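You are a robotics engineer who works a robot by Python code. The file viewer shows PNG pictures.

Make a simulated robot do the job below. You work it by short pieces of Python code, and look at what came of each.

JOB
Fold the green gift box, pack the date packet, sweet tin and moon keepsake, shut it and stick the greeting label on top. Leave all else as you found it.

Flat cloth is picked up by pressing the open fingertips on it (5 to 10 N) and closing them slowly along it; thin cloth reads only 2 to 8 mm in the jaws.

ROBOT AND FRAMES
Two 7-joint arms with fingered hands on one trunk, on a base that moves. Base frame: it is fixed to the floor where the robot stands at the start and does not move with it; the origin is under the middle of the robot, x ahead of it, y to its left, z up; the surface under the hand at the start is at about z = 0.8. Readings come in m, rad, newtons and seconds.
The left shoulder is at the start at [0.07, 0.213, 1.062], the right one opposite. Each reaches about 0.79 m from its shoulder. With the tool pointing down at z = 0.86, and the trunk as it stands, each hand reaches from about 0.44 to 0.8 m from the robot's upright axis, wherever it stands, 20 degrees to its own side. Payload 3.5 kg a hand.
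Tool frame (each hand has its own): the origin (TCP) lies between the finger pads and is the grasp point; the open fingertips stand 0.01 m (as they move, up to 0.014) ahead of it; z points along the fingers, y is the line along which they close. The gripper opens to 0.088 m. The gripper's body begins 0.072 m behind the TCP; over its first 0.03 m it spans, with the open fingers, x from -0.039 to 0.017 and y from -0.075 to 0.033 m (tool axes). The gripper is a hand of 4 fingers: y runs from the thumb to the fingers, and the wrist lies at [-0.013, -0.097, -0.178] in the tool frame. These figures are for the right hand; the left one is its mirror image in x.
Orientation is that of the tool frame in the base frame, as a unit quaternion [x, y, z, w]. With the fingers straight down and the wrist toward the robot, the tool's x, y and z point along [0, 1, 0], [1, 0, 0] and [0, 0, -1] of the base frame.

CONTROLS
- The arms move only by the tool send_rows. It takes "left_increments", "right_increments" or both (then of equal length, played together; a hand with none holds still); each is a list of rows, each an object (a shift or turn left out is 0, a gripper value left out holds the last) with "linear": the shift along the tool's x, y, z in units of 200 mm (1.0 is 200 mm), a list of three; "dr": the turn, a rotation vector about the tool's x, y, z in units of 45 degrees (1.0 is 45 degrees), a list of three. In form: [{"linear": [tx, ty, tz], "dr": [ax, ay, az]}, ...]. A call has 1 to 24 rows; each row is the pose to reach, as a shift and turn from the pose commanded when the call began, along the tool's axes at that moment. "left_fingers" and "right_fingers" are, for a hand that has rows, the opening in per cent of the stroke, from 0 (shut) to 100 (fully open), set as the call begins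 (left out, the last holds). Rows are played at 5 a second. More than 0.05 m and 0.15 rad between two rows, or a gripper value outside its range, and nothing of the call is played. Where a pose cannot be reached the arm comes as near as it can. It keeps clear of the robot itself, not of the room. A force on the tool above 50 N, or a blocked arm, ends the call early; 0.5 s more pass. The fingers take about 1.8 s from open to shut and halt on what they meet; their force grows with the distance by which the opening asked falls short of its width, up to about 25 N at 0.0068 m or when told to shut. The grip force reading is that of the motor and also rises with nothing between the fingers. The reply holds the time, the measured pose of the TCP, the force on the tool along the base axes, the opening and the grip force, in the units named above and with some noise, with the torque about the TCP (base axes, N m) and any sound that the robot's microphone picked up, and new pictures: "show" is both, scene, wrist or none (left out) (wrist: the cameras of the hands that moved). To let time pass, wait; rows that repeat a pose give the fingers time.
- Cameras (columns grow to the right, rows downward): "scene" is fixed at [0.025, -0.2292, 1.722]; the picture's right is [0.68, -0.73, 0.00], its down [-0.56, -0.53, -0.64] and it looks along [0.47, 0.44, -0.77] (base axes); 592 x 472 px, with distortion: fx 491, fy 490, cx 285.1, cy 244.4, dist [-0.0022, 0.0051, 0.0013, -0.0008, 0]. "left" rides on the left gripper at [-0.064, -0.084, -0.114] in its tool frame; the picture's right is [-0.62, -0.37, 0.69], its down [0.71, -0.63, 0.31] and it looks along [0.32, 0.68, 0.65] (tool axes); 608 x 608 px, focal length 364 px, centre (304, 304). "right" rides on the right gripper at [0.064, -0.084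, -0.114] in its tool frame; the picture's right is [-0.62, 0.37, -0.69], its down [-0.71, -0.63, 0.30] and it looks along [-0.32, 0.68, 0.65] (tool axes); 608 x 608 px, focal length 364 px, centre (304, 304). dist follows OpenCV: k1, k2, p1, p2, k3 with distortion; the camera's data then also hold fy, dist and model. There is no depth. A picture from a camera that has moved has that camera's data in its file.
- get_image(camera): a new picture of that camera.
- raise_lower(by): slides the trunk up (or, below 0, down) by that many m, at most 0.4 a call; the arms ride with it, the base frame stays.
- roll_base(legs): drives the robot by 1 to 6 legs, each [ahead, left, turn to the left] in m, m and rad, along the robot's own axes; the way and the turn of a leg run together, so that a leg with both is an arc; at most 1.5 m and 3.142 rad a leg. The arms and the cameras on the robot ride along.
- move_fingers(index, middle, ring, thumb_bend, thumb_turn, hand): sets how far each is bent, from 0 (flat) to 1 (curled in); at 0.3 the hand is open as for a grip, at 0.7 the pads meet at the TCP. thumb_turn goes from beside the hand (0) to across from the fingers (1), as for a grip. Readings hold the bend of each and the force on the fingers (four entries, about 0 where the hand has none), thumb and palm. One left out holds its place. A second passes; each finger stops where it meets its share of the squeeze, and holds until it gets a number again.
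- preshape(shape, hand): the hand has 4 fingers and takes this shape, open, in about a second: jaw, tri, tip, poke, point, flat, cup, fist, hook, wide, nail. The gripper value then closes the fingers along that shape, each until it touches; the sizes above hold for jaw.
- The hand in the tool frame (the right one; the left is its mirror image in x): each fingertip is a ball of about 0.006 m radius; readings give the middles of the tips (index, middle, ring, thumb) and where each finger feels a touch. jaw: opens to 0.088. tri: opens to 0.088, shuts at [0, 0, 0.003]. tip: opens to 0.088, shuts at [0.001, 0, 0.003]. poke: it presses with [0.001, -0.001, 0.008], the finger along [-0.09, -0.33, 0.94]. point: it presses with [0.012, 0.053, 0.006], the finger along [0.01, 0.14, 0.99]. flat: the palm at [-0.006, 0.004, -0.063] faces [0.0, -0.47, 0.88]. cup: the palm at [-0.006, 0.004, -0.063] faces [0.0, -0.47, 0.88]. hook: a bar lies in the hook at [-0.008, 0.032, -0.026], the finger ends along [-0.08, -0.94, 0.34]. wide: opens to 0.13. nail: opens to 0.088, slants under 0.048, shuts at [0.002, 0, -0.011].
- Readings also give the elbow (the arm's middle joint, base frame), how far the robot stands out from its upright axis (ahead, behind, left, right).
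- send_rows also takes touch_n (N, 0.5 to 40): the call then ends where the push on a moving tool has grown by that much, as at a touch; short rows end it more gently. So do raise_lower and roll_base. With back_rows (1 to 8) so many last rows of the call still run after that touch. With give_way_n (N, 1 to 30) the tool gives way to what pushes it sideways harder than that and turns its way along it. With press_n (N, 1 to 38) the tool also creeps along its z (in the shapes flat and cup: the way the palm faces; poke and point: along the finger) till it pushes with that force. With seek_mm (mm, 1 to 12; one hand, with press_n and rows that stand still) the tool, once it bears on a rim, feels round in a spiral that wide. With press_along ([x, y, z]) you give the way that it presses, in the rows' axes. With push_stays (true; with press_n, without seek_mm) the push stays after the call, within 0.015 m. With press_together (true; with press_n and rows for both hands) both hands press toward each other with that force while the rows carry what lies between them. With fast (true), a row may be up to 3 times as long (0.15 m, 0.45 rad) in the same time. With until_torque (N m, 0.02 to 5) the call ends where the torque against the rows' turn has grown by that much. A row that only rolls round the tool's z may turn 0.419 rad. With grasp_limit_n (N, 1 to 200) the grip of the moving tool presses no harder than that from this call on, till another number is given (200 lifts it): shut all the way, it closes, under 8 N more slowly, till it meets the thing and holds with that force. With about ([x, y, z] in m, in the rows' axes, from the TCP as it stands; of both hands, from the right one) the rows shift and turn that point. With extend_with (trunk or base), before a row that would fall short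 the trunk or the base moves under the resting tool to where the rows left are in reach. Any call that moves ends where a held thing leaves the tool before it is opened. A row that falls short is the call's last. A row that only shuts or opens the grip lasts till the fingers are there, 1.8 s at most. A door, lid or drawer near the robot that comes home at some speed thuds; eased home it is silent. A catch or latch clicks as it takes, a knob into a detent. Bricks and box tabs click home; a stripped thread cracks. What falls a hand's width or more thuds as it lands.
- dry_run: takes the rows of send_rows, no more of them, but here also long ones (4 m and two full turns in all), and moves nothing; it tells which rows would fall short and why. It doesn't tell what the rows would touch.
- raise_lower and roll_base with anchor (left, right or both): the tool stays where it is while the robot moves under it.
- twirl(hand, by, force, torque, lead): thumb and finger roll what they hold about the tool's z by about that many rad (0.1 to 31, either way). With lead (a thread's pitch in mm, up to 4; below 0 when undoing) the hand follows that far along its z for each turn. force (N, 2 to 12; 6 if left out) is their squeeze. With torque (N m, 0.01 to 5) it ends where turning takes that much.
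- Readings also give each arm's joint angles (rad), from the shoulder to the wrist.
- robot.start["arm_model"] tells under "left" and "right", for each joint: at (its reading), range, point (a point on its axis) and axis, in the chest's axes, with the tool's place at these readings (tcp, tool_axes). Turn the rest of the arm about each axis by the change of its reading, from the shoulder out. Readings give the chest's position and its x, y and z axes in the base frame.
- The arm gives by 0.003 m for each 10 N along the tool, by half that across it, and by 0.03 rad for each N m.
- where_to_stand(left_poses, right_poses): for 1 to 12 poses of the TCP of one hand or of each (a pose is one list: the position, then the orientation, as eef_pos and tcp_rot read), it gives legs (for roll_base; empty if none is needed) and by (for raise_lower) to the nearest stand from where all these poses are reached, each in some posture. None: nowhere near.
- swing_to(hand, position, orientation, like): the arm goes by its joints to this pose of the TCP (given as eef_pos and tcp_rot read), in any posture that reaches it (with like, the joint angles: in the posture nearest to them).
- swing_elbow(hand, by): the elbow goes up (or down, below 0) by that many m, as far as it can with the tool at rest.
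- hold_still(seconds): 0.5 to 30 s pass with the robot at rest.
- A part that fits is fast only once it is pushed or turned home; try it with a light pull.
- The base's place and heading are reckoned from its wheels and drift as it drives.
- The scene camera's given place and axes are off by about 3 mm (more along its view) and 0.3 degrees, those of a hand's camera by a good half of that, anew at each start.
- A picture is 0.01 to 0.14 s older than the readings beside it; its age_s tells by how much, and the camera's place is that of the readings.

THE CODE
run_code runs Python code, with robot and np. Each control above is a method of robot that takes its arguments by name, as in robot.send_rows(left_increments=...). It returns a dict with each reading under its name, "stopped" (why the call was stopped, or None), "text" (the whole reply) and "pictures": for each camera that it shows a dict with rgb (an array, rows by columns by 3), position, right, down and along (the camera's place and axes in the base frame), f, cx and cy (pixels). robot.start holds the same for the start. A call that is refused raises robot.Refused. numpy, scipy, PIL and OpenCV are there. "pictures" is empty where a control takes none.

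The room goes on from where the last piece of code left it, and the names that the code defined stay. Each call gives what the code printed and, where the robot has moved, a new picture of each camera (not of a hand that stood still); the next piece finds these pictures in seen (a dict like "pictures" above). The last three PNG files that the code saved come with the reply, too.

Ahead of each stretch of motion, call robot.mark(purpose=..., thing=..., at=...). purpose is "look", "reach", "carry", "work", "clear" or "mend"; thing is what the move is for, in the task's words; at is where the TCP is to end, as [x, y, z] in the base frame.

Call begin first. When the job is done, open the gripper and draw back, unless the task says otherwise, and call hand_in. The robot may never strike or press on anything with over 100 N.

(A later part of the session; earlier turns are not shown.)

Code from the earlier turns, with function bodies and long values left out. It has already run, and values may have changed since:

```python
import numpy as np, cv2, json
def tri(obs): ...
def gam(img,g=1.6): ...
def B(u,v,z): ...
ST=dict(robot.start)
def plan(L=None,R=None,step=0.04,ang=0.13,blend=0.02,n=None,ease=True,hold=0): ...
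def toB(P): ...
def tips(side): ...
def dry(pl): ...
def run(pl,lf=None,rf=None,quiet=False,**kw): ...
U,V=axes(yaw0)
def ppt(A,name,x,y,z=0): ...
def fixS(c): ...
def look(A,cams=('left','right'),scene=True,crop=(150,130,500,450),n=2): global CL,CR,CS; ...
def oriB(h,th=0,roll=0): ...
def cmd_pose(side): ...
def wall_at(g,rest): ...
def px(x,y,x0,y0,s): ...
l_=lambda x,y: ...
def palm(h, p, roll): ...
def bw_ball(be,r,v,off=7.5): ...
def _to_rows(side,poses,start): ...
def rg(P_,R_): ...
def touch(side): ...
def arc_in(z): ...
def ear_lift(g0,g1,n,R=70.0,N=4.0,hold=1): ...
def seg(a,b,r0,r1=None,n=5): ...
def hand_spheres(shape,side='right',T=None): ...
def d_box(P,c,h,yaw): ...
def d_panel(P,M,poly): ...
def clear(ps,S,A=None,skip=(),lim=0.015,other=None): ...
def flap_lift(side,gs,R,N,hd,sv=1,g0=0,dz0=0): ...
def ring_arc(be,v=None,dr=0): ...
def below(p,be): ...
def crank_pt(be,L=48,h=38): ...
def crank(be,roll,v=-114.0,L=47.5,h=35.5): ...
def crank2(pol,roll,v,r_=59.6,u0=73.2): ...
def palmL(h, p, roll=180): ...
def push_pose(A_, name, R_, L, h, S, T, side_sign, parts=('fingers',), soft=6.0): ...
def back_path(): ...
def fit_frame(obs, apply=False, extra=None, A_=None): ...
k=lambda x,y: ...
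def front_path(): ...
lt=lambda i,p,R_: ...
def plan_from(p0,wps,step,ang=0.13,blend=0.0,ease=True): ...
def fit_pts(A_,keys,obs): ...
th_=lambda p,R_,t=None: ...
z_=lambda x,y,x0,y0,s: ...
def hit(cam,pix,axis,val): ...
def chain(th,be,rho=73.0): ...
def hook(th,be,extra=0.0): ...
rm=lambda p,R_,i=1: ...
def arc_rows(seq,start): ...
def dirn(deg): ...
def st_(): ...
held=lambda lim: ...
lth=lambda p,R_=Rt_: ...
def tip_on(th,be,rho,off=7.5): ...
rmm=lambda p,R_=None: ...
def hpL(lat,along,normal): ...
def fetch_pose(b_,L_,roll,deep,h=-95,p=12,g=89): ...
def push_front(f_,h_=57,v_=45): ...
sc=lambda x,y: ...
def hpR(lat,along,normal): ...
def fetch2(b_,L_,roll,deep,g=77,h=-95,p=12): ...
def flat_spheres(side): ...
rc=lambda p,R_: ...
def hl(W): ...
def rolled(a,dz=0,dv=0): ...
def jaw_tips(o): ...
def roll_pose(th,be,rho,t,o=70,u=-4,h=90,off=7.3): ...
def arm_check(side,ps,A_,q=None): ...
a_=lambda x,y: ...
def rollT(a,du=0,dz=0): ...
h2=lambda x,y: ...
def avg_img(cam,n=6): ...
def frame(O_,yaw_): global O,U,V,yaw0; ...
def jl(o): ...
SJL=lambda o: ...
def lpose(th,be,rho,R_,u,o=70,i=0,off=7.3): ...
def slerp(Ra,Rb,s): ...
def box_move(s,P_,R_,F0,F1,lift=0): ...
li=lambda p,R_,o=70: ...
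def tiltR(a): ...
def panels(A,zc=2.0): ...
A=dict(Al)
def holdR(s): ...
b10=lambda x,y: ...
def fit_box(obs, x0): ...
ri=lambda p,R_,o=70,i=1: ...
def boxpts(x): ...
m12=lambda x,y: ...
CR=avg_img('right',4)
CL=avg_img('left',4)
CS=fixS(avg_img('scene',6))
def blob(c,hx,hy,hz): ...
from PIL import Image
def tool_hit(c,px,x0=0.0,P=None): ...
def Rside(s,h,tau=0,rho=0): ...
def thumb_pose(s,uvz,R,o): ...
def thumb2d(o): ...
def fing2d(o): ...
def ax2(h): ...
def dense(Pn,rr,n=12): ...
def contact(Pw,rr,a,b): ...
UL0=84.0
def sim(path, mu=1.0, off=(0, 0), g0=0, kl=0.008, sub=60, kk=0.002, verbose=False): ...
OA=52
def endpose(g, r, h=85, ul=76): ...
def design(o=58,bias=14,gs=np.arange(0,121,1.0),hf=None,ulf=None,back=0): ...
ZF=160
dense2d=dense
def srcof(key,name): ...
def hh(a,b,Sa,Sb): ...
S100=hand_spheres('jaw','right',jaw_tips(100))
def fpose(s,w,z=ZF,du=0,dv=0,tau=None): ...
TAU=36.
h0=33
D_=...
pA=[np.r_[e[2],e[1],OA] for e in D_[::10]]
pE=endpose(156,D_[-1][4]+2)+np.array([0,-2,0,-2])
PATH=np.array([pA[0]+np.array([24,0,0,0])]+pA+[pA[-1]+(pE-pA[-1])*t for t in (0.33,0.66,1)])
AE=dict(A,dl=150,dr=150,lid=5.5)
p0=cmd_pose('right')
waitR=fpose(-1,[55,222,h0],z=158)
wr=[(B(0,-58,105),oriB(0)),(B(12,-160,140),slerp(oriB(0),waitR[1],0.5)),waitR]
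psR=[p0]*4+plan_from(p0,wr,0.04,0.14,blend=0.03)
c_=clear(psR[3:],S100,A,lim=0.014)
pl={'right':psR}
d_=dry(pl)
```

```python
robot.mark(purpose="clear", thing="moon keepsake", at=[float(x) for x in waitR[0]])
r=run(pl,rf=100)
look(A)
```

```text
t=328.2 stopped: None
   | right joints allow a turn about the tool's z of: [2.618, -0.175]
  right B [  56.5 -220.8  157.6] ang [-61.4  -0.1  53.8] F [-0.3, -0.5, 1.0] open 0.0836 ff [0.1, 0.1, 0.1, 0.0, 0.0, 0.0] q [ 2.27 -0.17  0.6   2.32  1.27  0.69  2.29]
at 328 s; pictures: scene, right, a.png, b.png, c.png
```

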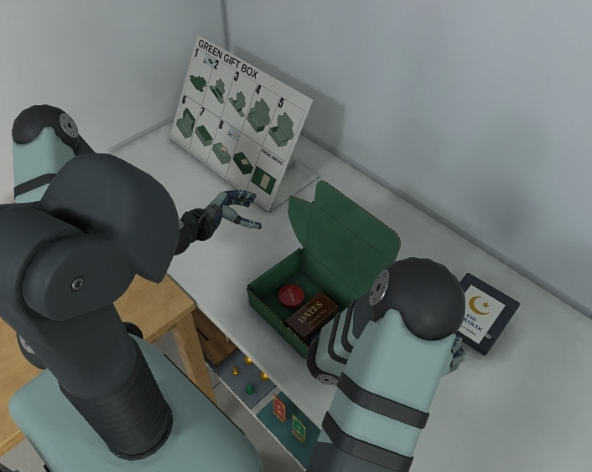

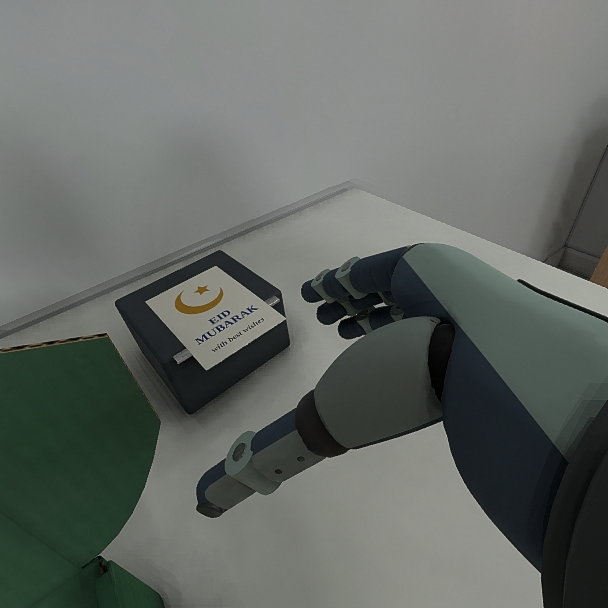

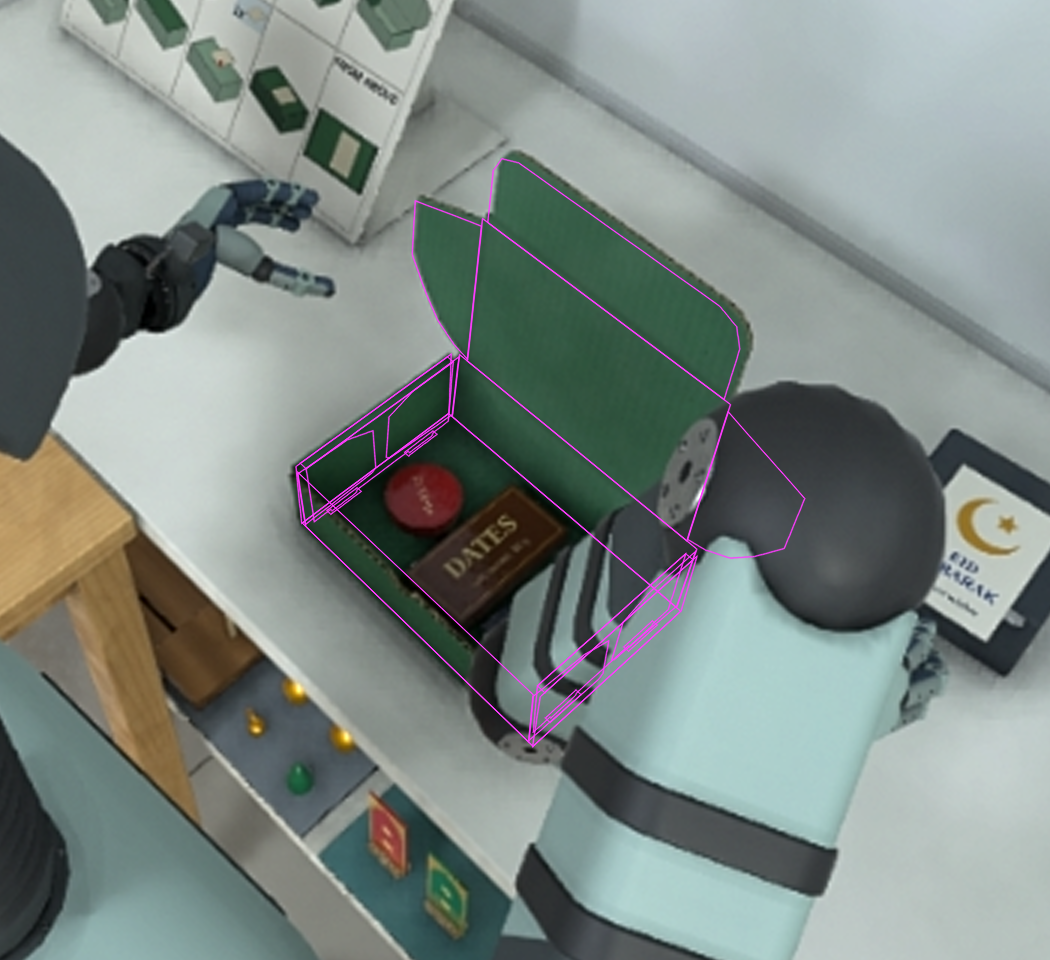

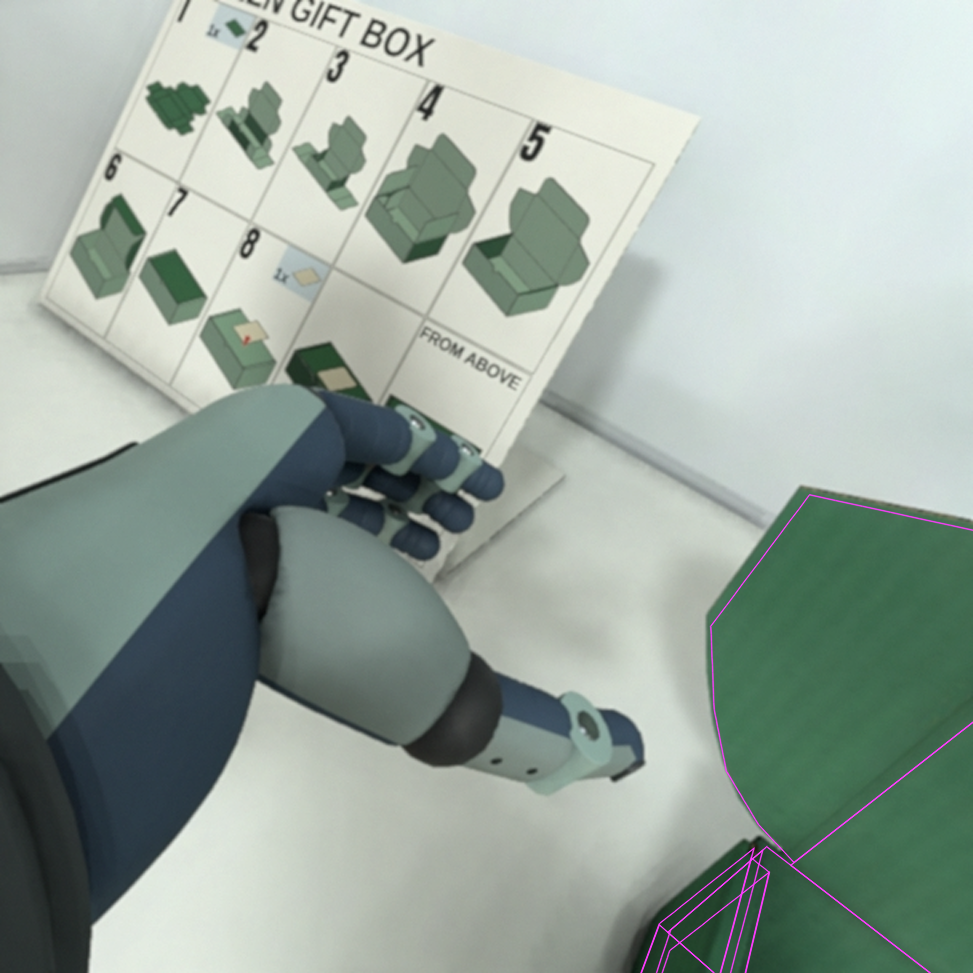

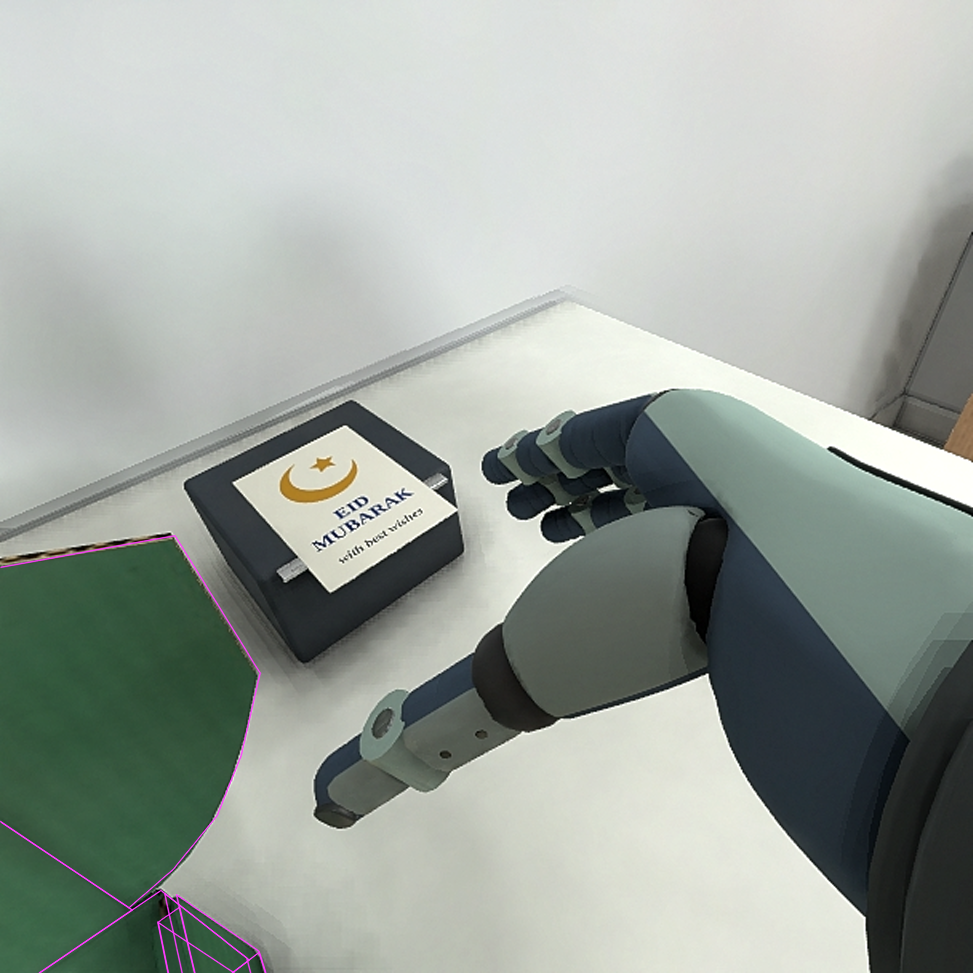

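```python
CL_flap,CR_flap=CL,CR
def gap2d(w,g=0,ul=UL0,o=None):
    Aq=ax2(w[2]); Pn,rr=dense2d(*thumb2d(OA if o is None else o),n=20); gr=np.radians(g); a=np.array([ul,106.])
    return contact(np.array(w[:2])+Pn@Aq,rr,a,a+62.5*np.array([-np.sin(gr),np.cos(gr)]))[0]
way=[[85,222,h0],[124,217,h0],[137,201,h0]]
pl=plan(L=[fpose(1,w) for w in way],R=[fpose(-1,w) for w in way],step=0.022,blend=0.015)
print(len(pl['left']))
for side,s in (('left',1),('right',-1)):
    print(side,[(int(toB(p)[0]),int(s*toB(p)[1]),round(gap2d([toB(p)[0],s*toB(p)[1],h0],o=max(OA,(80 if s>0 else 100)-11*i)),1)) for i,(p,R) in enumerate(pl[side])])
d_=dry(pl); print(d_)
```

```text
7
left [(39, 216, np.float64(59.9)), (58, 218, np.float64(40.9)), (77, 220, np.float64(26.3)), (96, 220, np.float64(19.0)), (115, 217, np.float64(16.3)), (131, 207, np.float64(12.6)), (137, 200, np.float64(9.9))]
right [(64, 221, np.float64(39.1)), (78, 221, np.float64(24.3)), (93, 220, np.float64(13.3)), (107, 219, np.float64(12.5)), (121, 214, np.float64(13.3)), (132, 206, np.float64(12.0)), (136, 201, np.float64(9.9))]
every row is in reach
left fingertips at the last pose, as now bent (base frame): [[0.645, 0.317, 0.963], [0.638, 0.322, 0.95], [0.63, 0.329, 0.941], [0.592, 0.253, 0.959]]
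right fingertips at the last pose, as now bent (base frame): [[0.612, -0.155, 0.963], [0.605, -0.158, 0.949], [0.595, -0.165, 0.94], [0.56, -0.069, 0.959]]
at 328 s; pictures: scene
```

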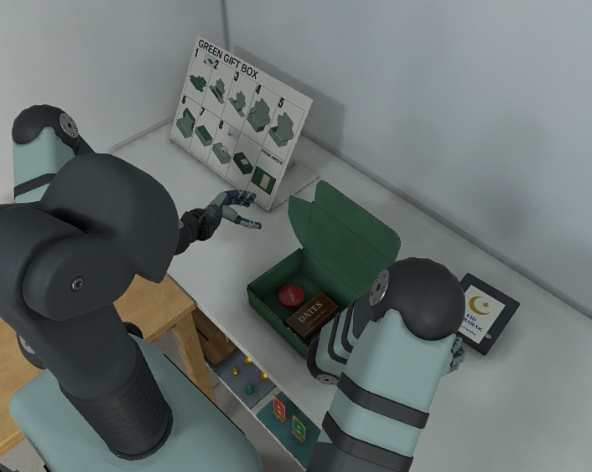

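```python
robot.mark(purpose="reach", thing="green gift box (dust flaps)", at=[float(x) for x in pl['right'][-1][0]])
r=run(pl,lf=OA,rf=OA)
look(A)
for side in ('left','right'): print(side,np.round(np.array(ST[side+'_fingertips'])*1000,1).tolist(), np.round(toB(tips(side)[3]),1))
```

```text
t=330.8 stopped: None
   | left joints allow a turn about the tool's z of: [4.014, -3.84]
   | right joints allow a turn about the tool's z of: [2.967, -1.047]
  left B [136.9 201.8 160.3] ang [ 52.7  -0.1 -54. ] F [0.6, 0.0, -0.9] open 0.0451 ff [0.0, 0.0, 0.0, 0.1, 0.0, 0.0] q [ 2.35  0.49  0.04  1.93 -0.03  0.67  0.7 ]
  right B [ 137.2 -204.2  160.4] ang [-61.3  -0.1  53.8] F [-0.7, 0.4, -0.4] open 0.0455 ff [0.0, 0.1, 0.0, 0.0, 0.1, 0.1] q [ 2.23 -0.05  0.57  1.98  1.01  0.64  1.8 ]
left [[-5.3, 29.2, 3.6], [8.8, 29.6, 3.0], [24.3, 30.5, 0.2], [0.7, -29.1, 2.2]] [122.2 176.6 158.5]
right [[5.2, 29.0, 3.1], [-9.6, 29.6, 3.0], [-22.7, 29.9, -0.3], [0.4, -28.6, 2.7]] [ 123.6 -179.   159.2]
at 331 s; pictures: scene, right, left, a.png, b.png, c.png
```

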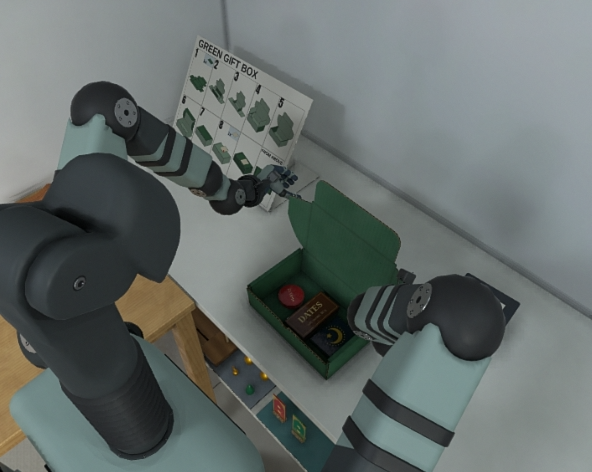

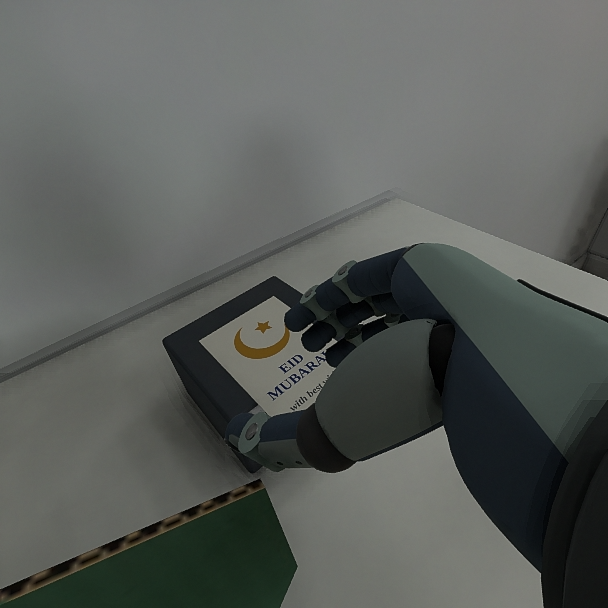

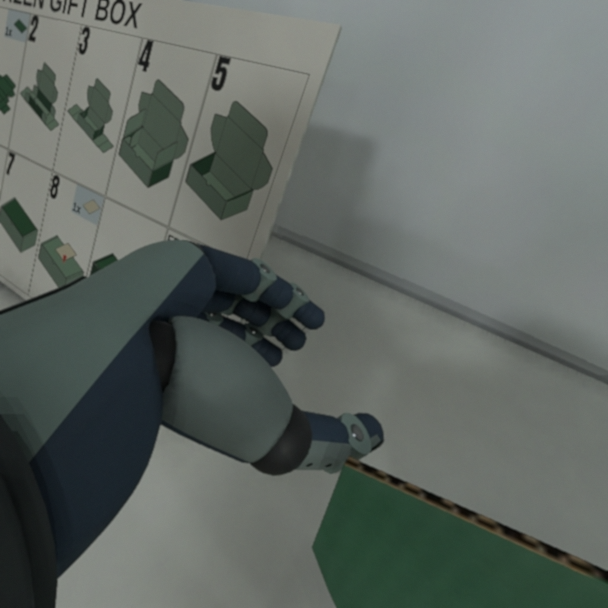

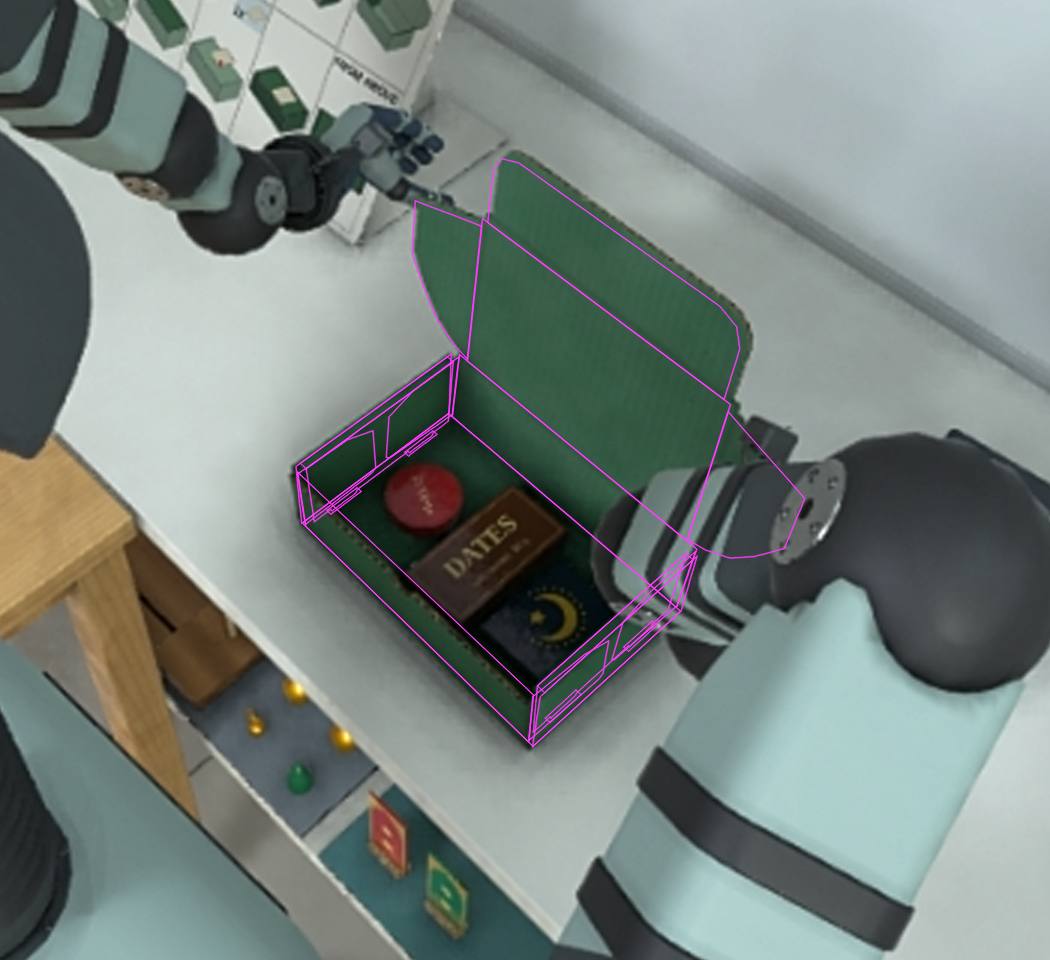

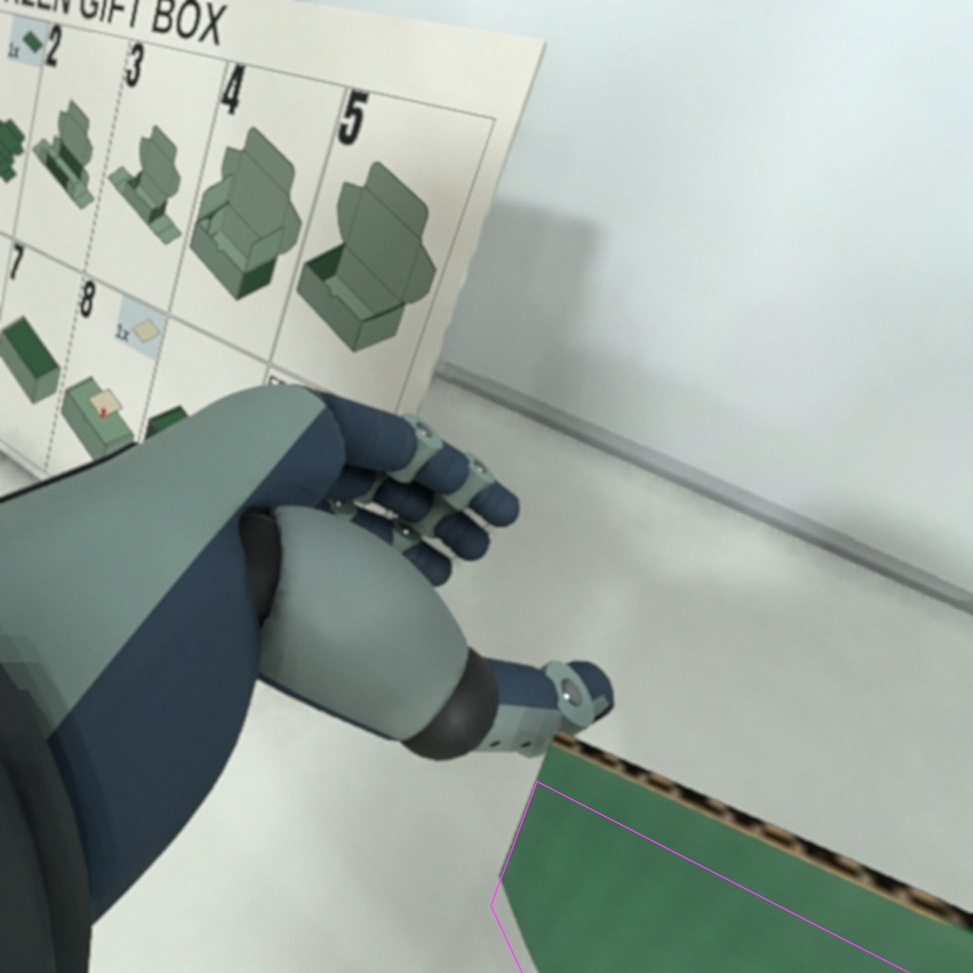

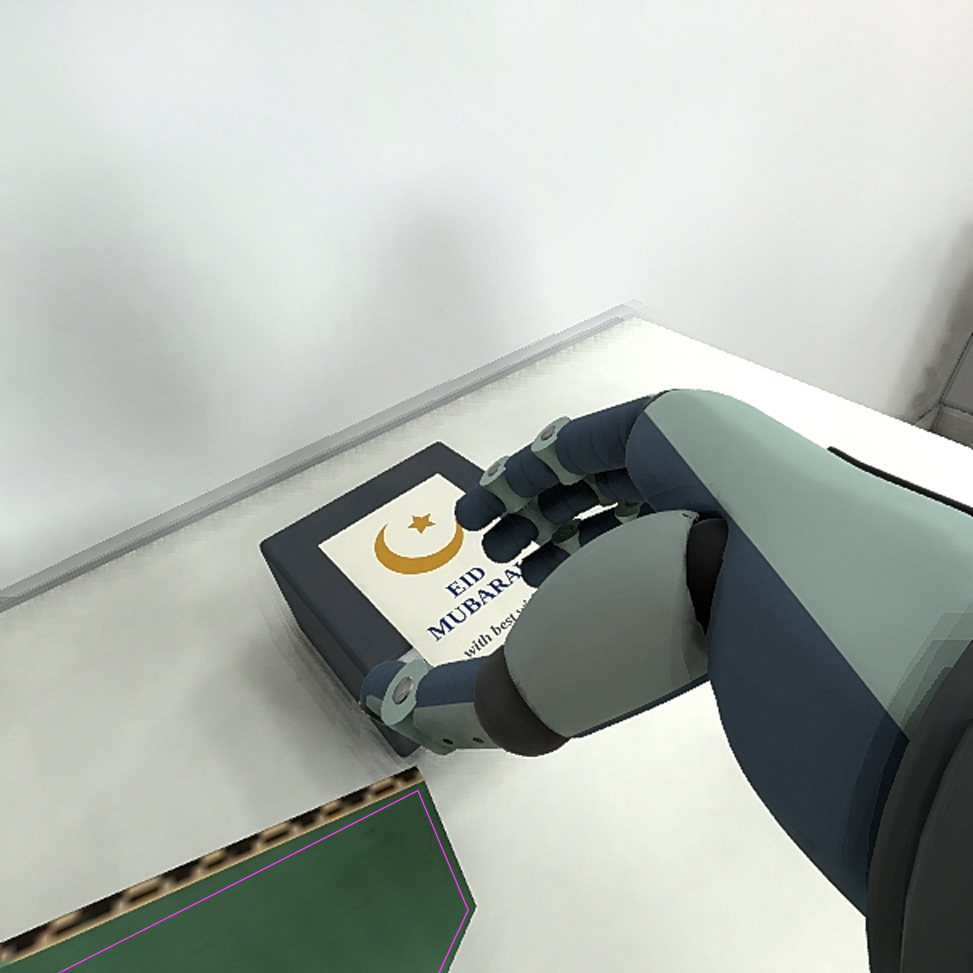

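```python
def k16(x,y): return ((x+0.5)/1.6-0.5,(y+0.5)/1.6-0.5)
print(k(800,800),k16(800,800))
for nm,obs in (('Ltop',[(CL_flap,k(802,489)),(CL,k(551,745))]),('Llow',[(CL_flap,k(707,617)),(CL,k(500,877))]),('Rtop',[(CR_flap,k(175,539)),(CR,k(425,783))]),('Rlow',[(CR_flap,k(258,675)),(CR,k(476,906))])):
    t_=tri(obs); print(nm,t_ if not isinstance(t_,np.ndarray) else np.round(t_,4))
print(ppt(A,'dr',64,116),ppt(A,'dr',64,63))
for c,px,z in ((CL,k(551,745),190),(CL,k(500,877),137),(CR,k(425,783),190),(CR,k(476,906),137)): print(np.round(hit(c,px,2,z),1))
```

```text
(499.8125, 499.8125) (499.8125, 499.8125)
Traceback (most recent call last):
  File "code222", line 5, in <module>
    t_=tri(obs); print(nm,t_ if not isinstance(t_,np.ndarray) else np.round(t_,4))
  File "code2", line 28, in tri
    for c,u,v in obs:
        ^^^^^
ValueError: not enough values to unpack (expected 3, got 2)
at 331 s; pictures: none, as the robot has not moved
```

```python
def tri2(obs):
    Am=np.zeros((3,3)); b=np.zeros(3); rays=[]
    for c,px in obs:
        d=np.array(c['along'])+np.array(c['right'])*(px[0]-c['cx'])/c['f']+np.array(c['down'])*(px[1]-c['cy'])/c['f']; d/=np.linalg.norm(d)
        M=np.eye(3)-np.outer(d,d); Am+=M; b+=M@np.array(c['position']); rays.append((M,np.array(c['position'])))
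    X=np.linalg.solve(Am,b); return np.round(toB(X),1),[round(float(np.linalg.norm(M@(X-o))*1000),1) for M,o in rays]
for nm,obs in (('Ltop',[(CL_flap,k(802,489)),(CL,k(551,745))]),('Llow',[(CL_flap,k(707,617)),(CL,k(500,877))]),('Rtop',[(CR_flap,k(175,539)),(CR,k(425,783))]),('Rlow',[(CR_flap,k(258,675)),(CR,k(476,906))])):
    print(nm,tri2(obs))
print(ppt(A,'dr',64,116),ppt(A,'dr',64,63))
for c,px,z in ((CL,k(551,745),190),(CL,k(500,877),137),(CR,k(425,783),190),(CR,k(476,906),137)): print(np.round(hit(c,px,2,z),1))
```

```text
Ltop (array([ 93. , 171.5, 188.5]), [0.2, 0.2])
Llow (array([ 88.8, 171.6, 136. ]), [0.2, 0.2])
Rtop (array([  86. , -170.6,  190.2]), [0.9, 0.9])
Rlow (array([  81.8, -170.5,  139.4]), [1.1, 1.1])
[  85.6283 -170.      190.1644] [  82.8545 -170.      137.2371]
[ 92.2 171.2 190. ]
[ 88.5 171.3 137. ]
[  86.4 -171.5  190. ]
[  82.7 -171.8  137. ]
at 331 s; pictures: none, as the robot has not moved
```

```python
def rayB(c,px):
    d=np.array(c['along'])+np.array(c['right'])*(px[0]-c['cx'])/c['f']+np.array(c['down'])*(px[1]-c['cy'])/c['f']
    return toB(c['position']),np.array([d@U,d@V,d[2]])
def on_top(c,px,s,z0,v0):
    o,d=rayB(c,px); m=22/64.
    # z = z0 + m*(v0 - s*v)
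    t=(z0+m*v0-o[2]-m*s*o[1])/(d[2]+m*s*d[1]); return np.round(o+t*d,1)
print('L',on_top(CL,k(551,745),1,188.5,171.5),on_top(CL,k(973,935),1,188.5,171.5))
print('R',on_top(CR,k(425,783),-1,190.2,170.6),on_top(CR,k(0,966),-1,190.2,170.6))
print('hinge corner L',np.round(hit(CL_flap,k(793,860),2,75.5),1),' R',np.round(hit(CR_flap,k(133,908),2,75.5),1))
Image.fromarray(gam(CL_flap['rgb'],1.8)).crop((420,480,548,608)).resize((896,896),Image.BICUBIC).save('a.png')
Image.fromarray(gam(CR_flap['rgb'],1.8)).crop((40,480,168,608)).resize((896,896),Image.BICUBIC).save('b.png')
Image.fromarray(gam(CS['rgb'],1.5)).crop((270,165,420,315)).resize((1050,1050),Image.BICUBIC).save('c.png')
```

```text
L [ 92.9 171.3 188.6] [ 94.5 122.3 205.4]
R [  86.4 -171.5  189.9] [  90.3 -124.2  206.1]
hinge corner L [ 81.8 105.5  75.5]  R [  79.7 -106.5   75.5]
at 331 s; pictures: a.png, b.png, c.png
```

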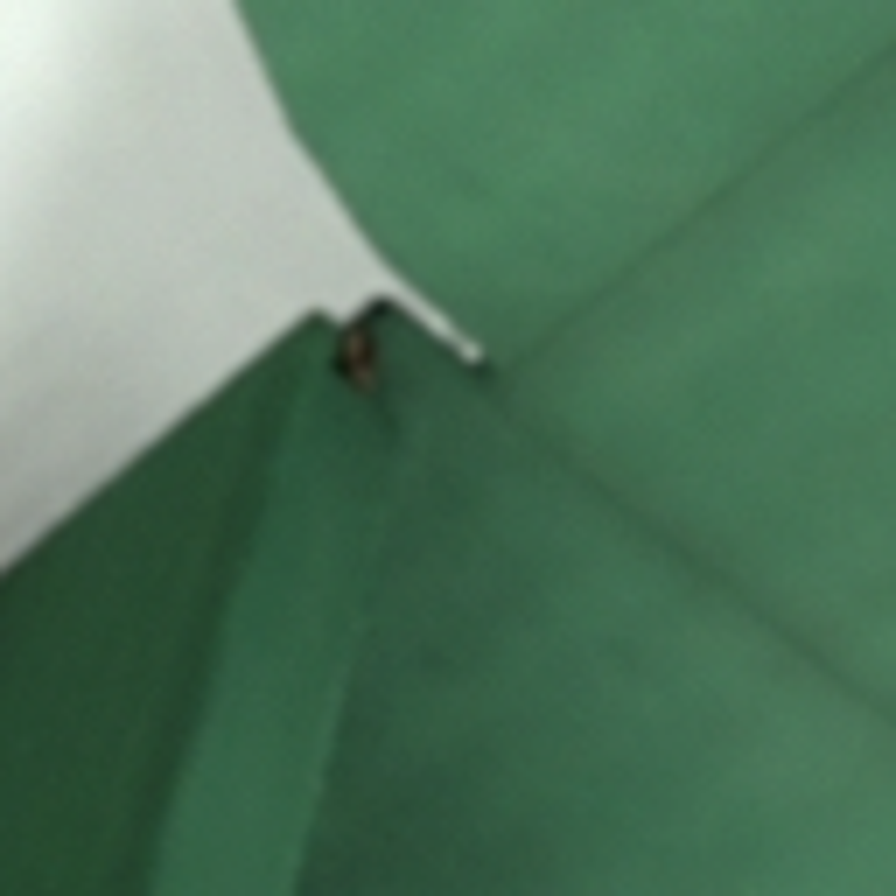

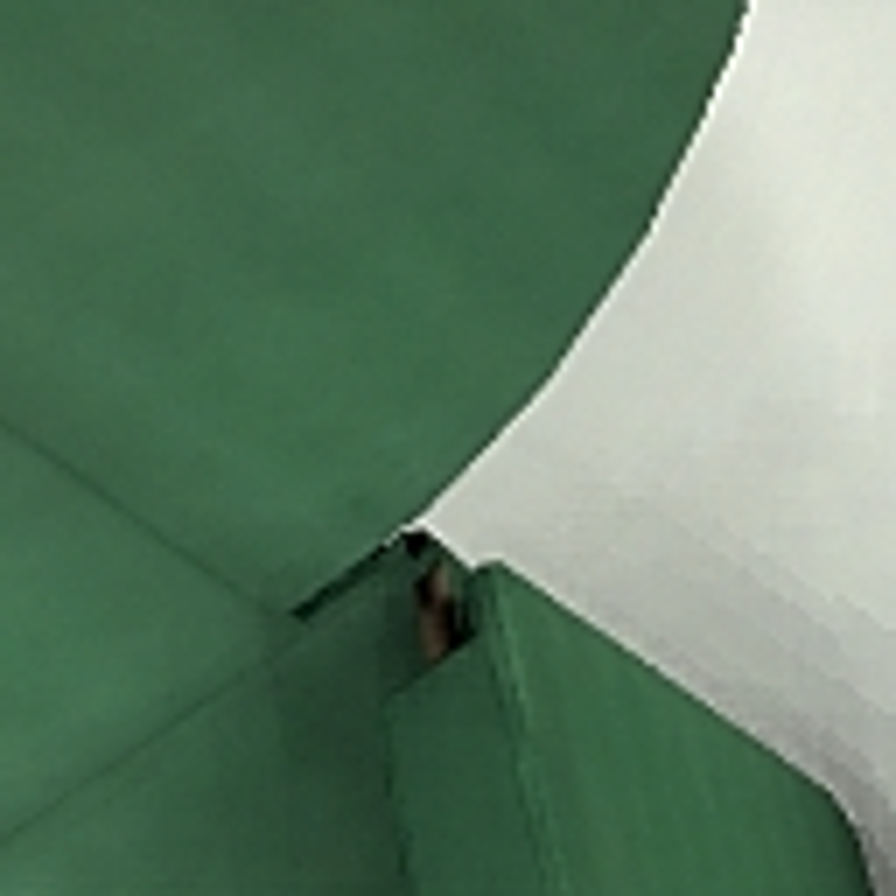

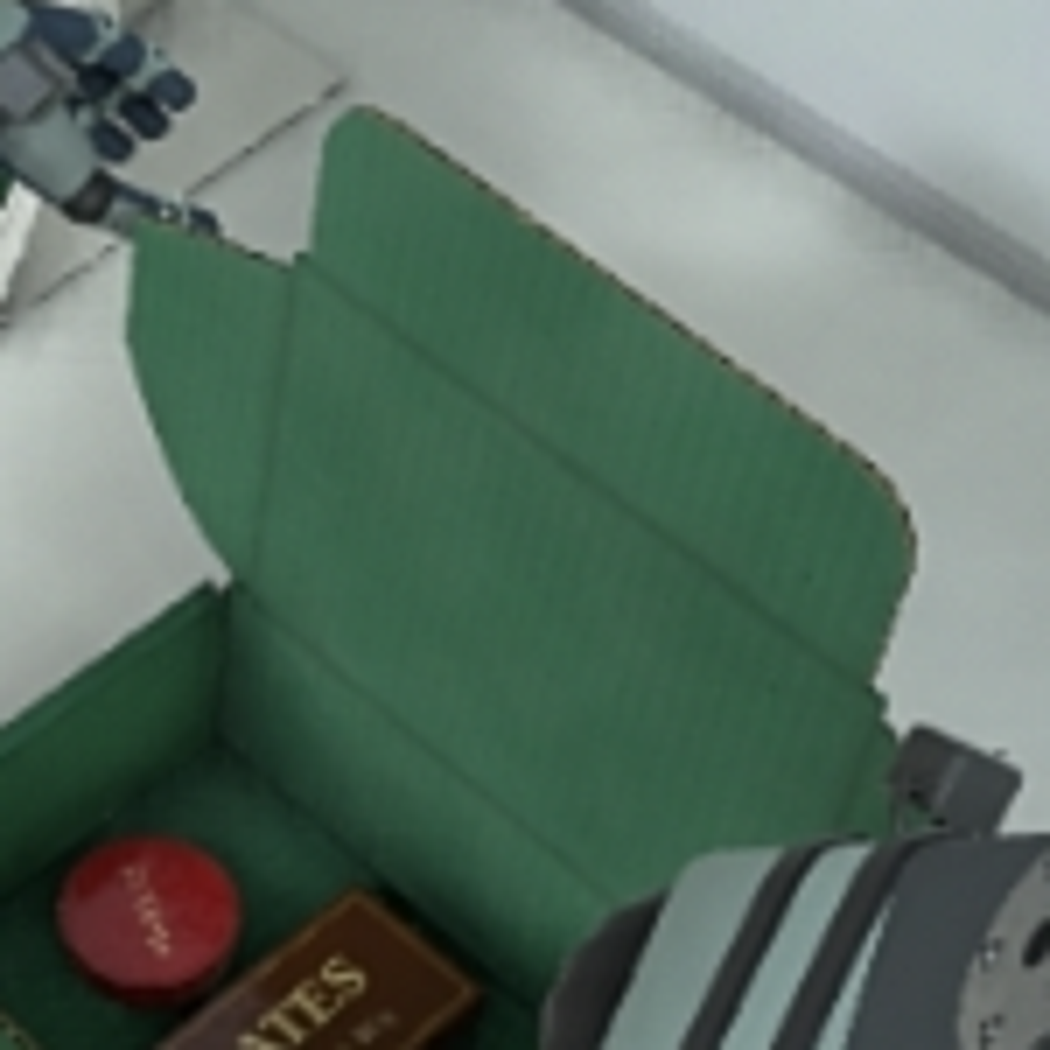

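```python
frame(B(0,1.2,0),-5.15); A['lid']=-1
DU=6.0
def fp(s,i,dz=0):
    w=pA[i]; return fpose(s,w,du=DU+(1 if s>0 else -1)*np.interp(i,[0,6],[1,0]),dv=np.interp(i,[0,12],[1.2,0.5]),z=ZF+dz)
def way(s,idx): return [fp(s,i) for i in idx]
st0=lambda s:fpose(s,pA[0]+np.array([15,0,0,0]),du=DU+s,dv=1.2)
pl=plan(L=[st0(1)]+way(1,range(0,4)),R=[st0(-1)]+way(-1,range(0,4)),step=0.007,blend=0.004)
print(len(pl['left']),dry(pl).split('\n')[0])
robot.mark(purpose="work", thing="green gift box (dust flaps)", at=[float(x) for x in pl['right'][-1][0]])
r=run(pl)
A.update(dl=30,dr=30,lid=6)
look(A)
```

```text
10 every row is in reach
t=333.3 stopped: None
   | left joints allow a turn about the tool's z of: [4.189, -3.316]
   | right joints allow a turn about the tool's z of: [2.618, -0.349]
  left B [ 86.9 189.3 161.2] ang [ 51.7  -0.1 -54.1] F [0.3, 9.8, 1.9] open 0.0454 ff [0.1, 0.0, 0.0, 0.0, 9.3, 0.0] q [ 2.44  0.54 -0.03  2.12 -0.11  0.77  0.61]
  right B [  83.9 -190.4  159.8] ang [-61.7   0.1  54.2] F [-0.8, -7.3, -0.8] open 0.045 ff [0.1, 0.1, 0.0, 0.0, 8.7, 0.1] q [ 2.25 -0.18  0.66  2.15  1.24  0.61  2.15]
at 333 s; pictures: scene, right, left, a.png, b.png, c.png
```

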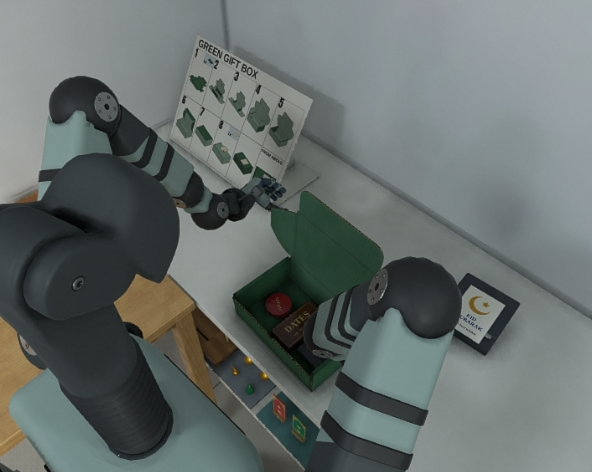

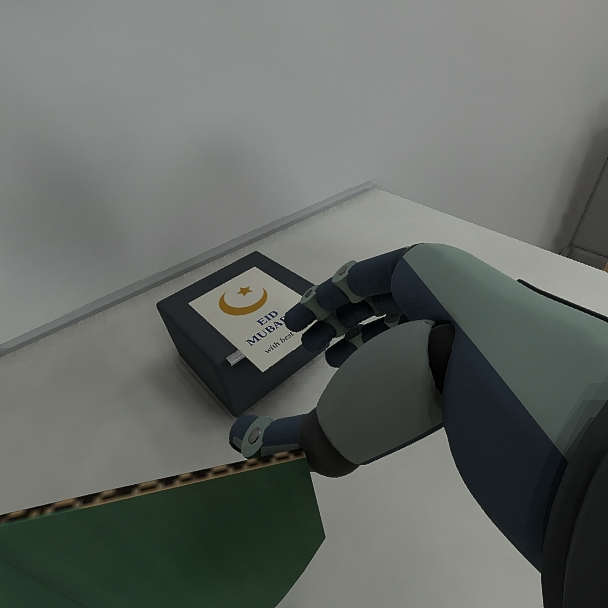

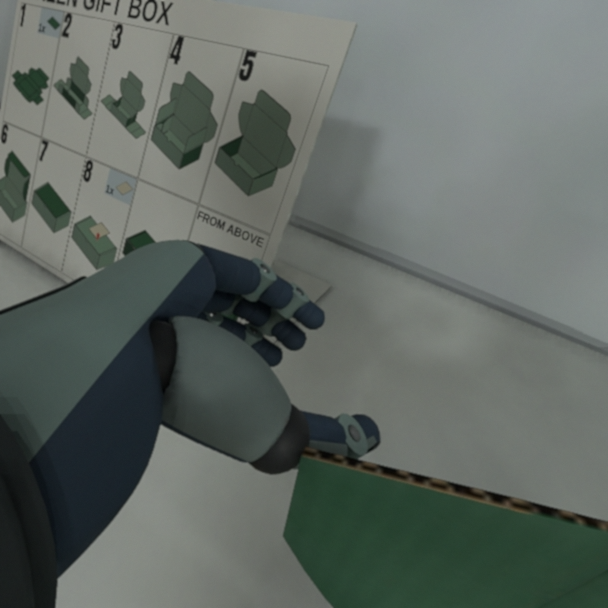

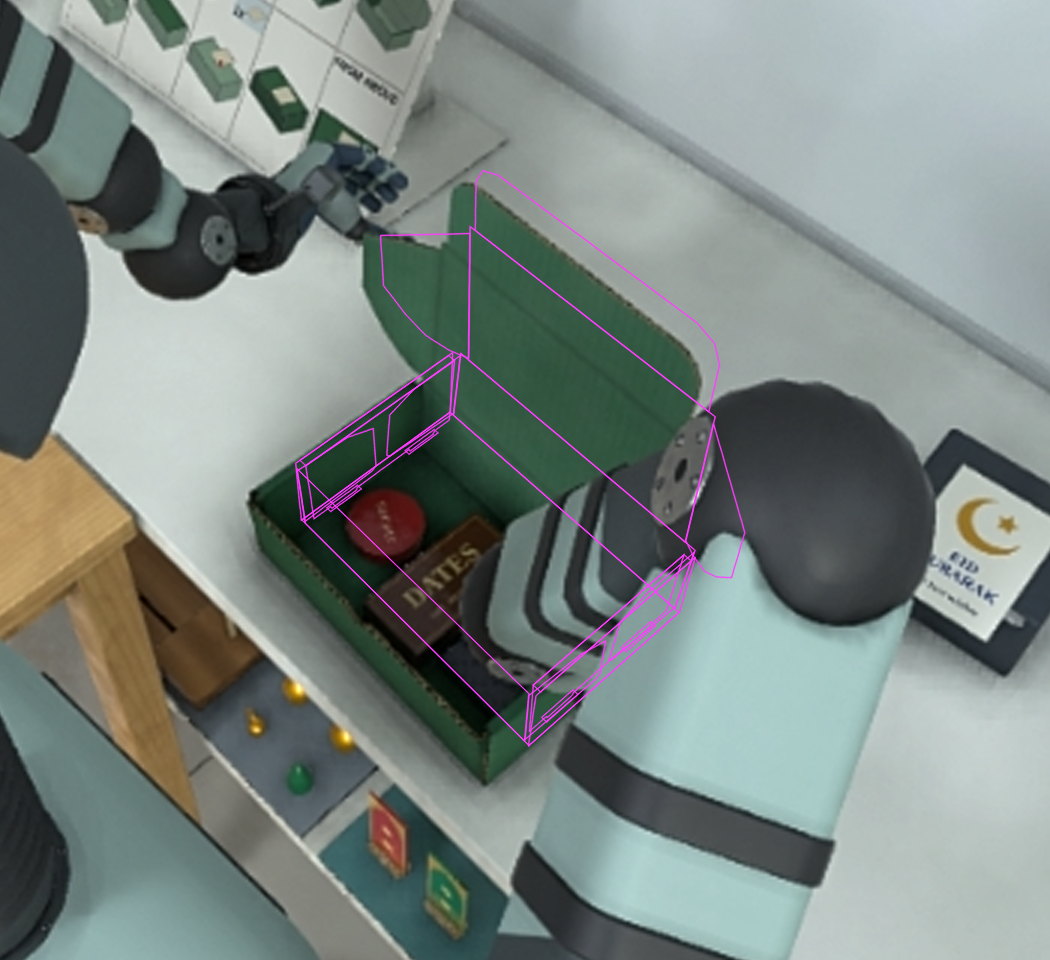

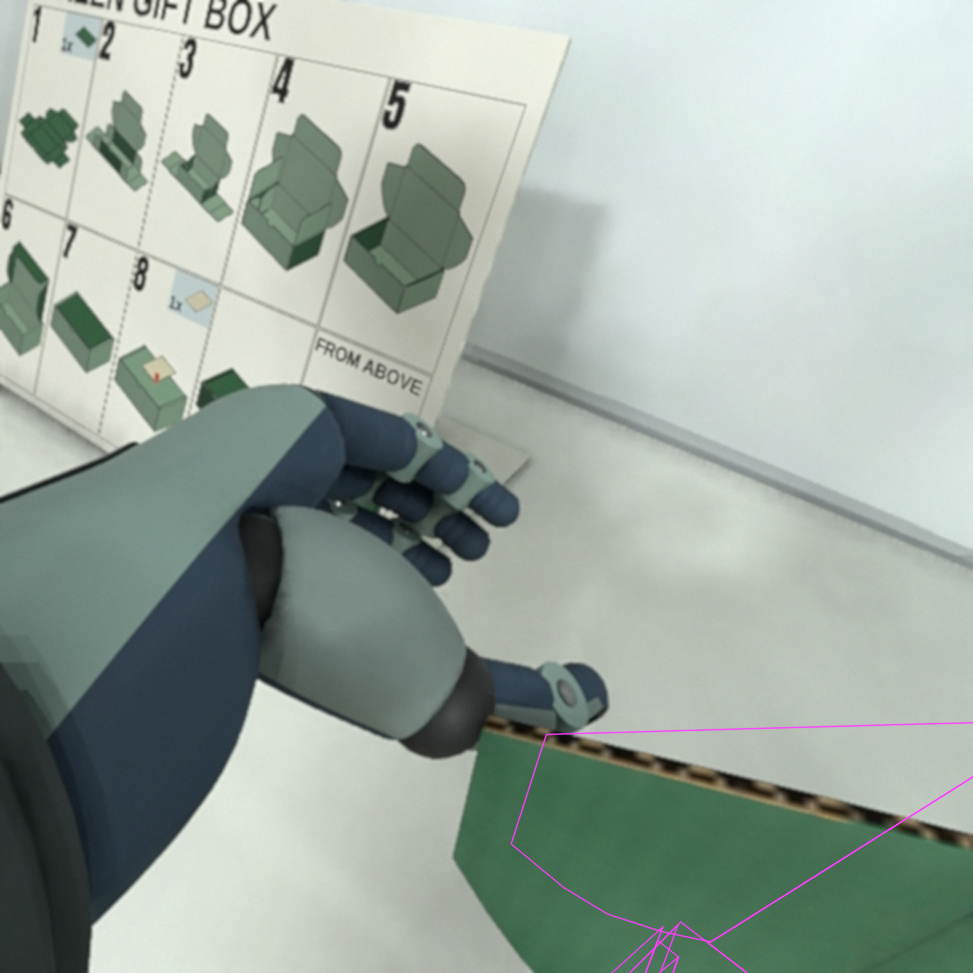

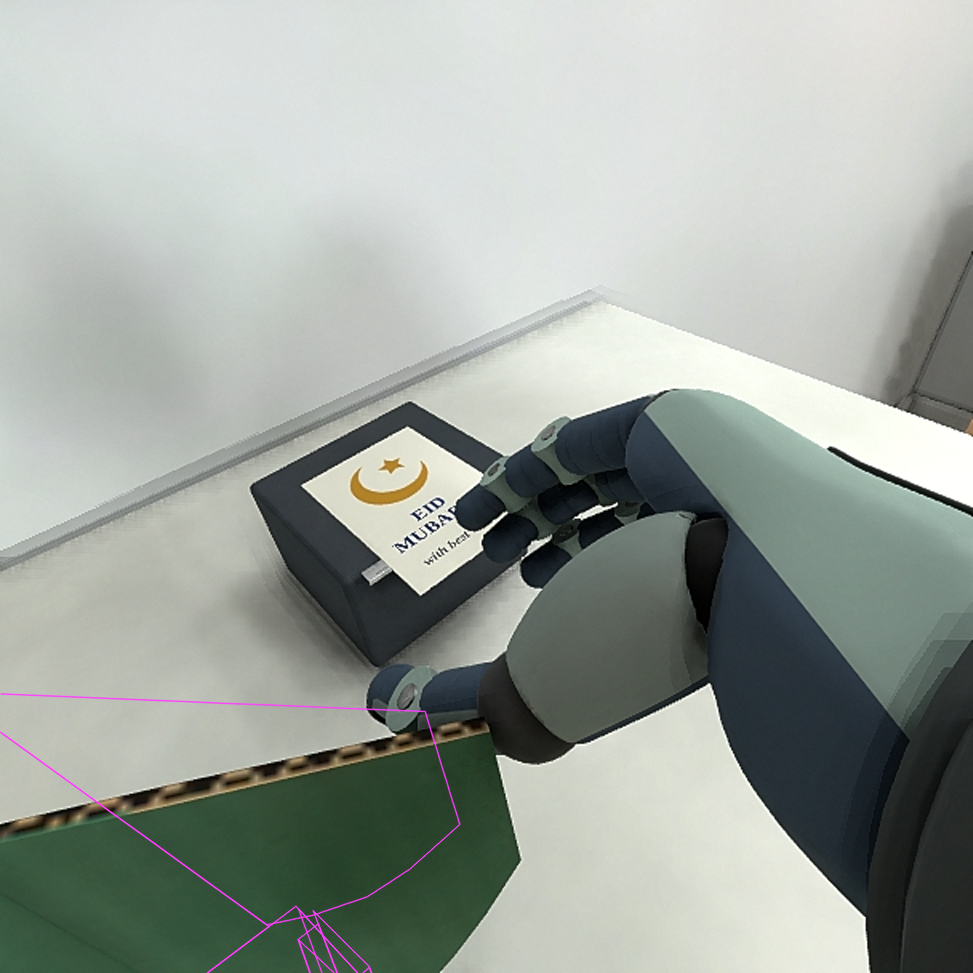

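```python
Image.fromarray(gam(CS['rgb'],1.6)).crop((220,180,400,400)).resize((1080,1320),Image.BICUBIC).save('a.png')
for nm,c,s,pts in (('L',CL,1,((483,729),(454,857),(973,848))),('R',CR,-1,((492,733),(520,859),(0,838)))):
    print(nm,np.round(hit(c,k(*pts[0]),2,189.5),1),np.round(hit(c,k(*pts[1]),2,137.5),1))
    v0=abs(hit(c,k(*pts[0]),2,189.5)[1]); print('   top edge',on_top(c,k(*pts[2]),s,189.5,v0))
for side in ('left','right'): print(side,np.round(np.array(ST[side+'_fingertips'])*1000,1).tolist(), np.round(toB(tips(side)[3]),1), touch(side), ST[side+'_torque'] if side+'_torque' in ST else '')
print([k_ for k_ in ST if k_.startswith('left')])
```

```text
L [ 38.4 169.8 189.5] [ 35.8 169.7 137.5]
   top edge [ 52.5 113.3 208.9]
R [  33.9 -168.3  189.5] [  31.5 -168.2  137.5]
   top edge [  50.  -110.3  209.4]
left [[-5.3, 29.2, 3.6], [8.8, 29.6, 3.0], [24.3, 30.5, 0.2], [1.1, -29.5, 3.2]] [ 72.3 163.5 158.5] [None, None, None, [38.6, 170.1, 183.6]] 
right [[5.2, 29.0, 3.1], [-9.6, 29.6, 3.0], [-22.7, 29.9, -0.3], [-1.7, -28.4, 1.9]] [  68.7 -166.4  157.3] [None, None, None, [34.8, -170.3, 186.5]] 
['left_eef_pos', 'left_tcp_rot', 'left_force', 'left_ft_torque', 'left_opening', 'left_gripper_force', 'left_shape', 'left_bend', 'left_finger forces', 'left_fingertips', 'left_joint angles', 'left_elbow', "left joints allow a turn about the tool's z of", 'left_mean force', 'left_still pressing with', 'left_touch']
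at 333 s; pictures: a.png
```

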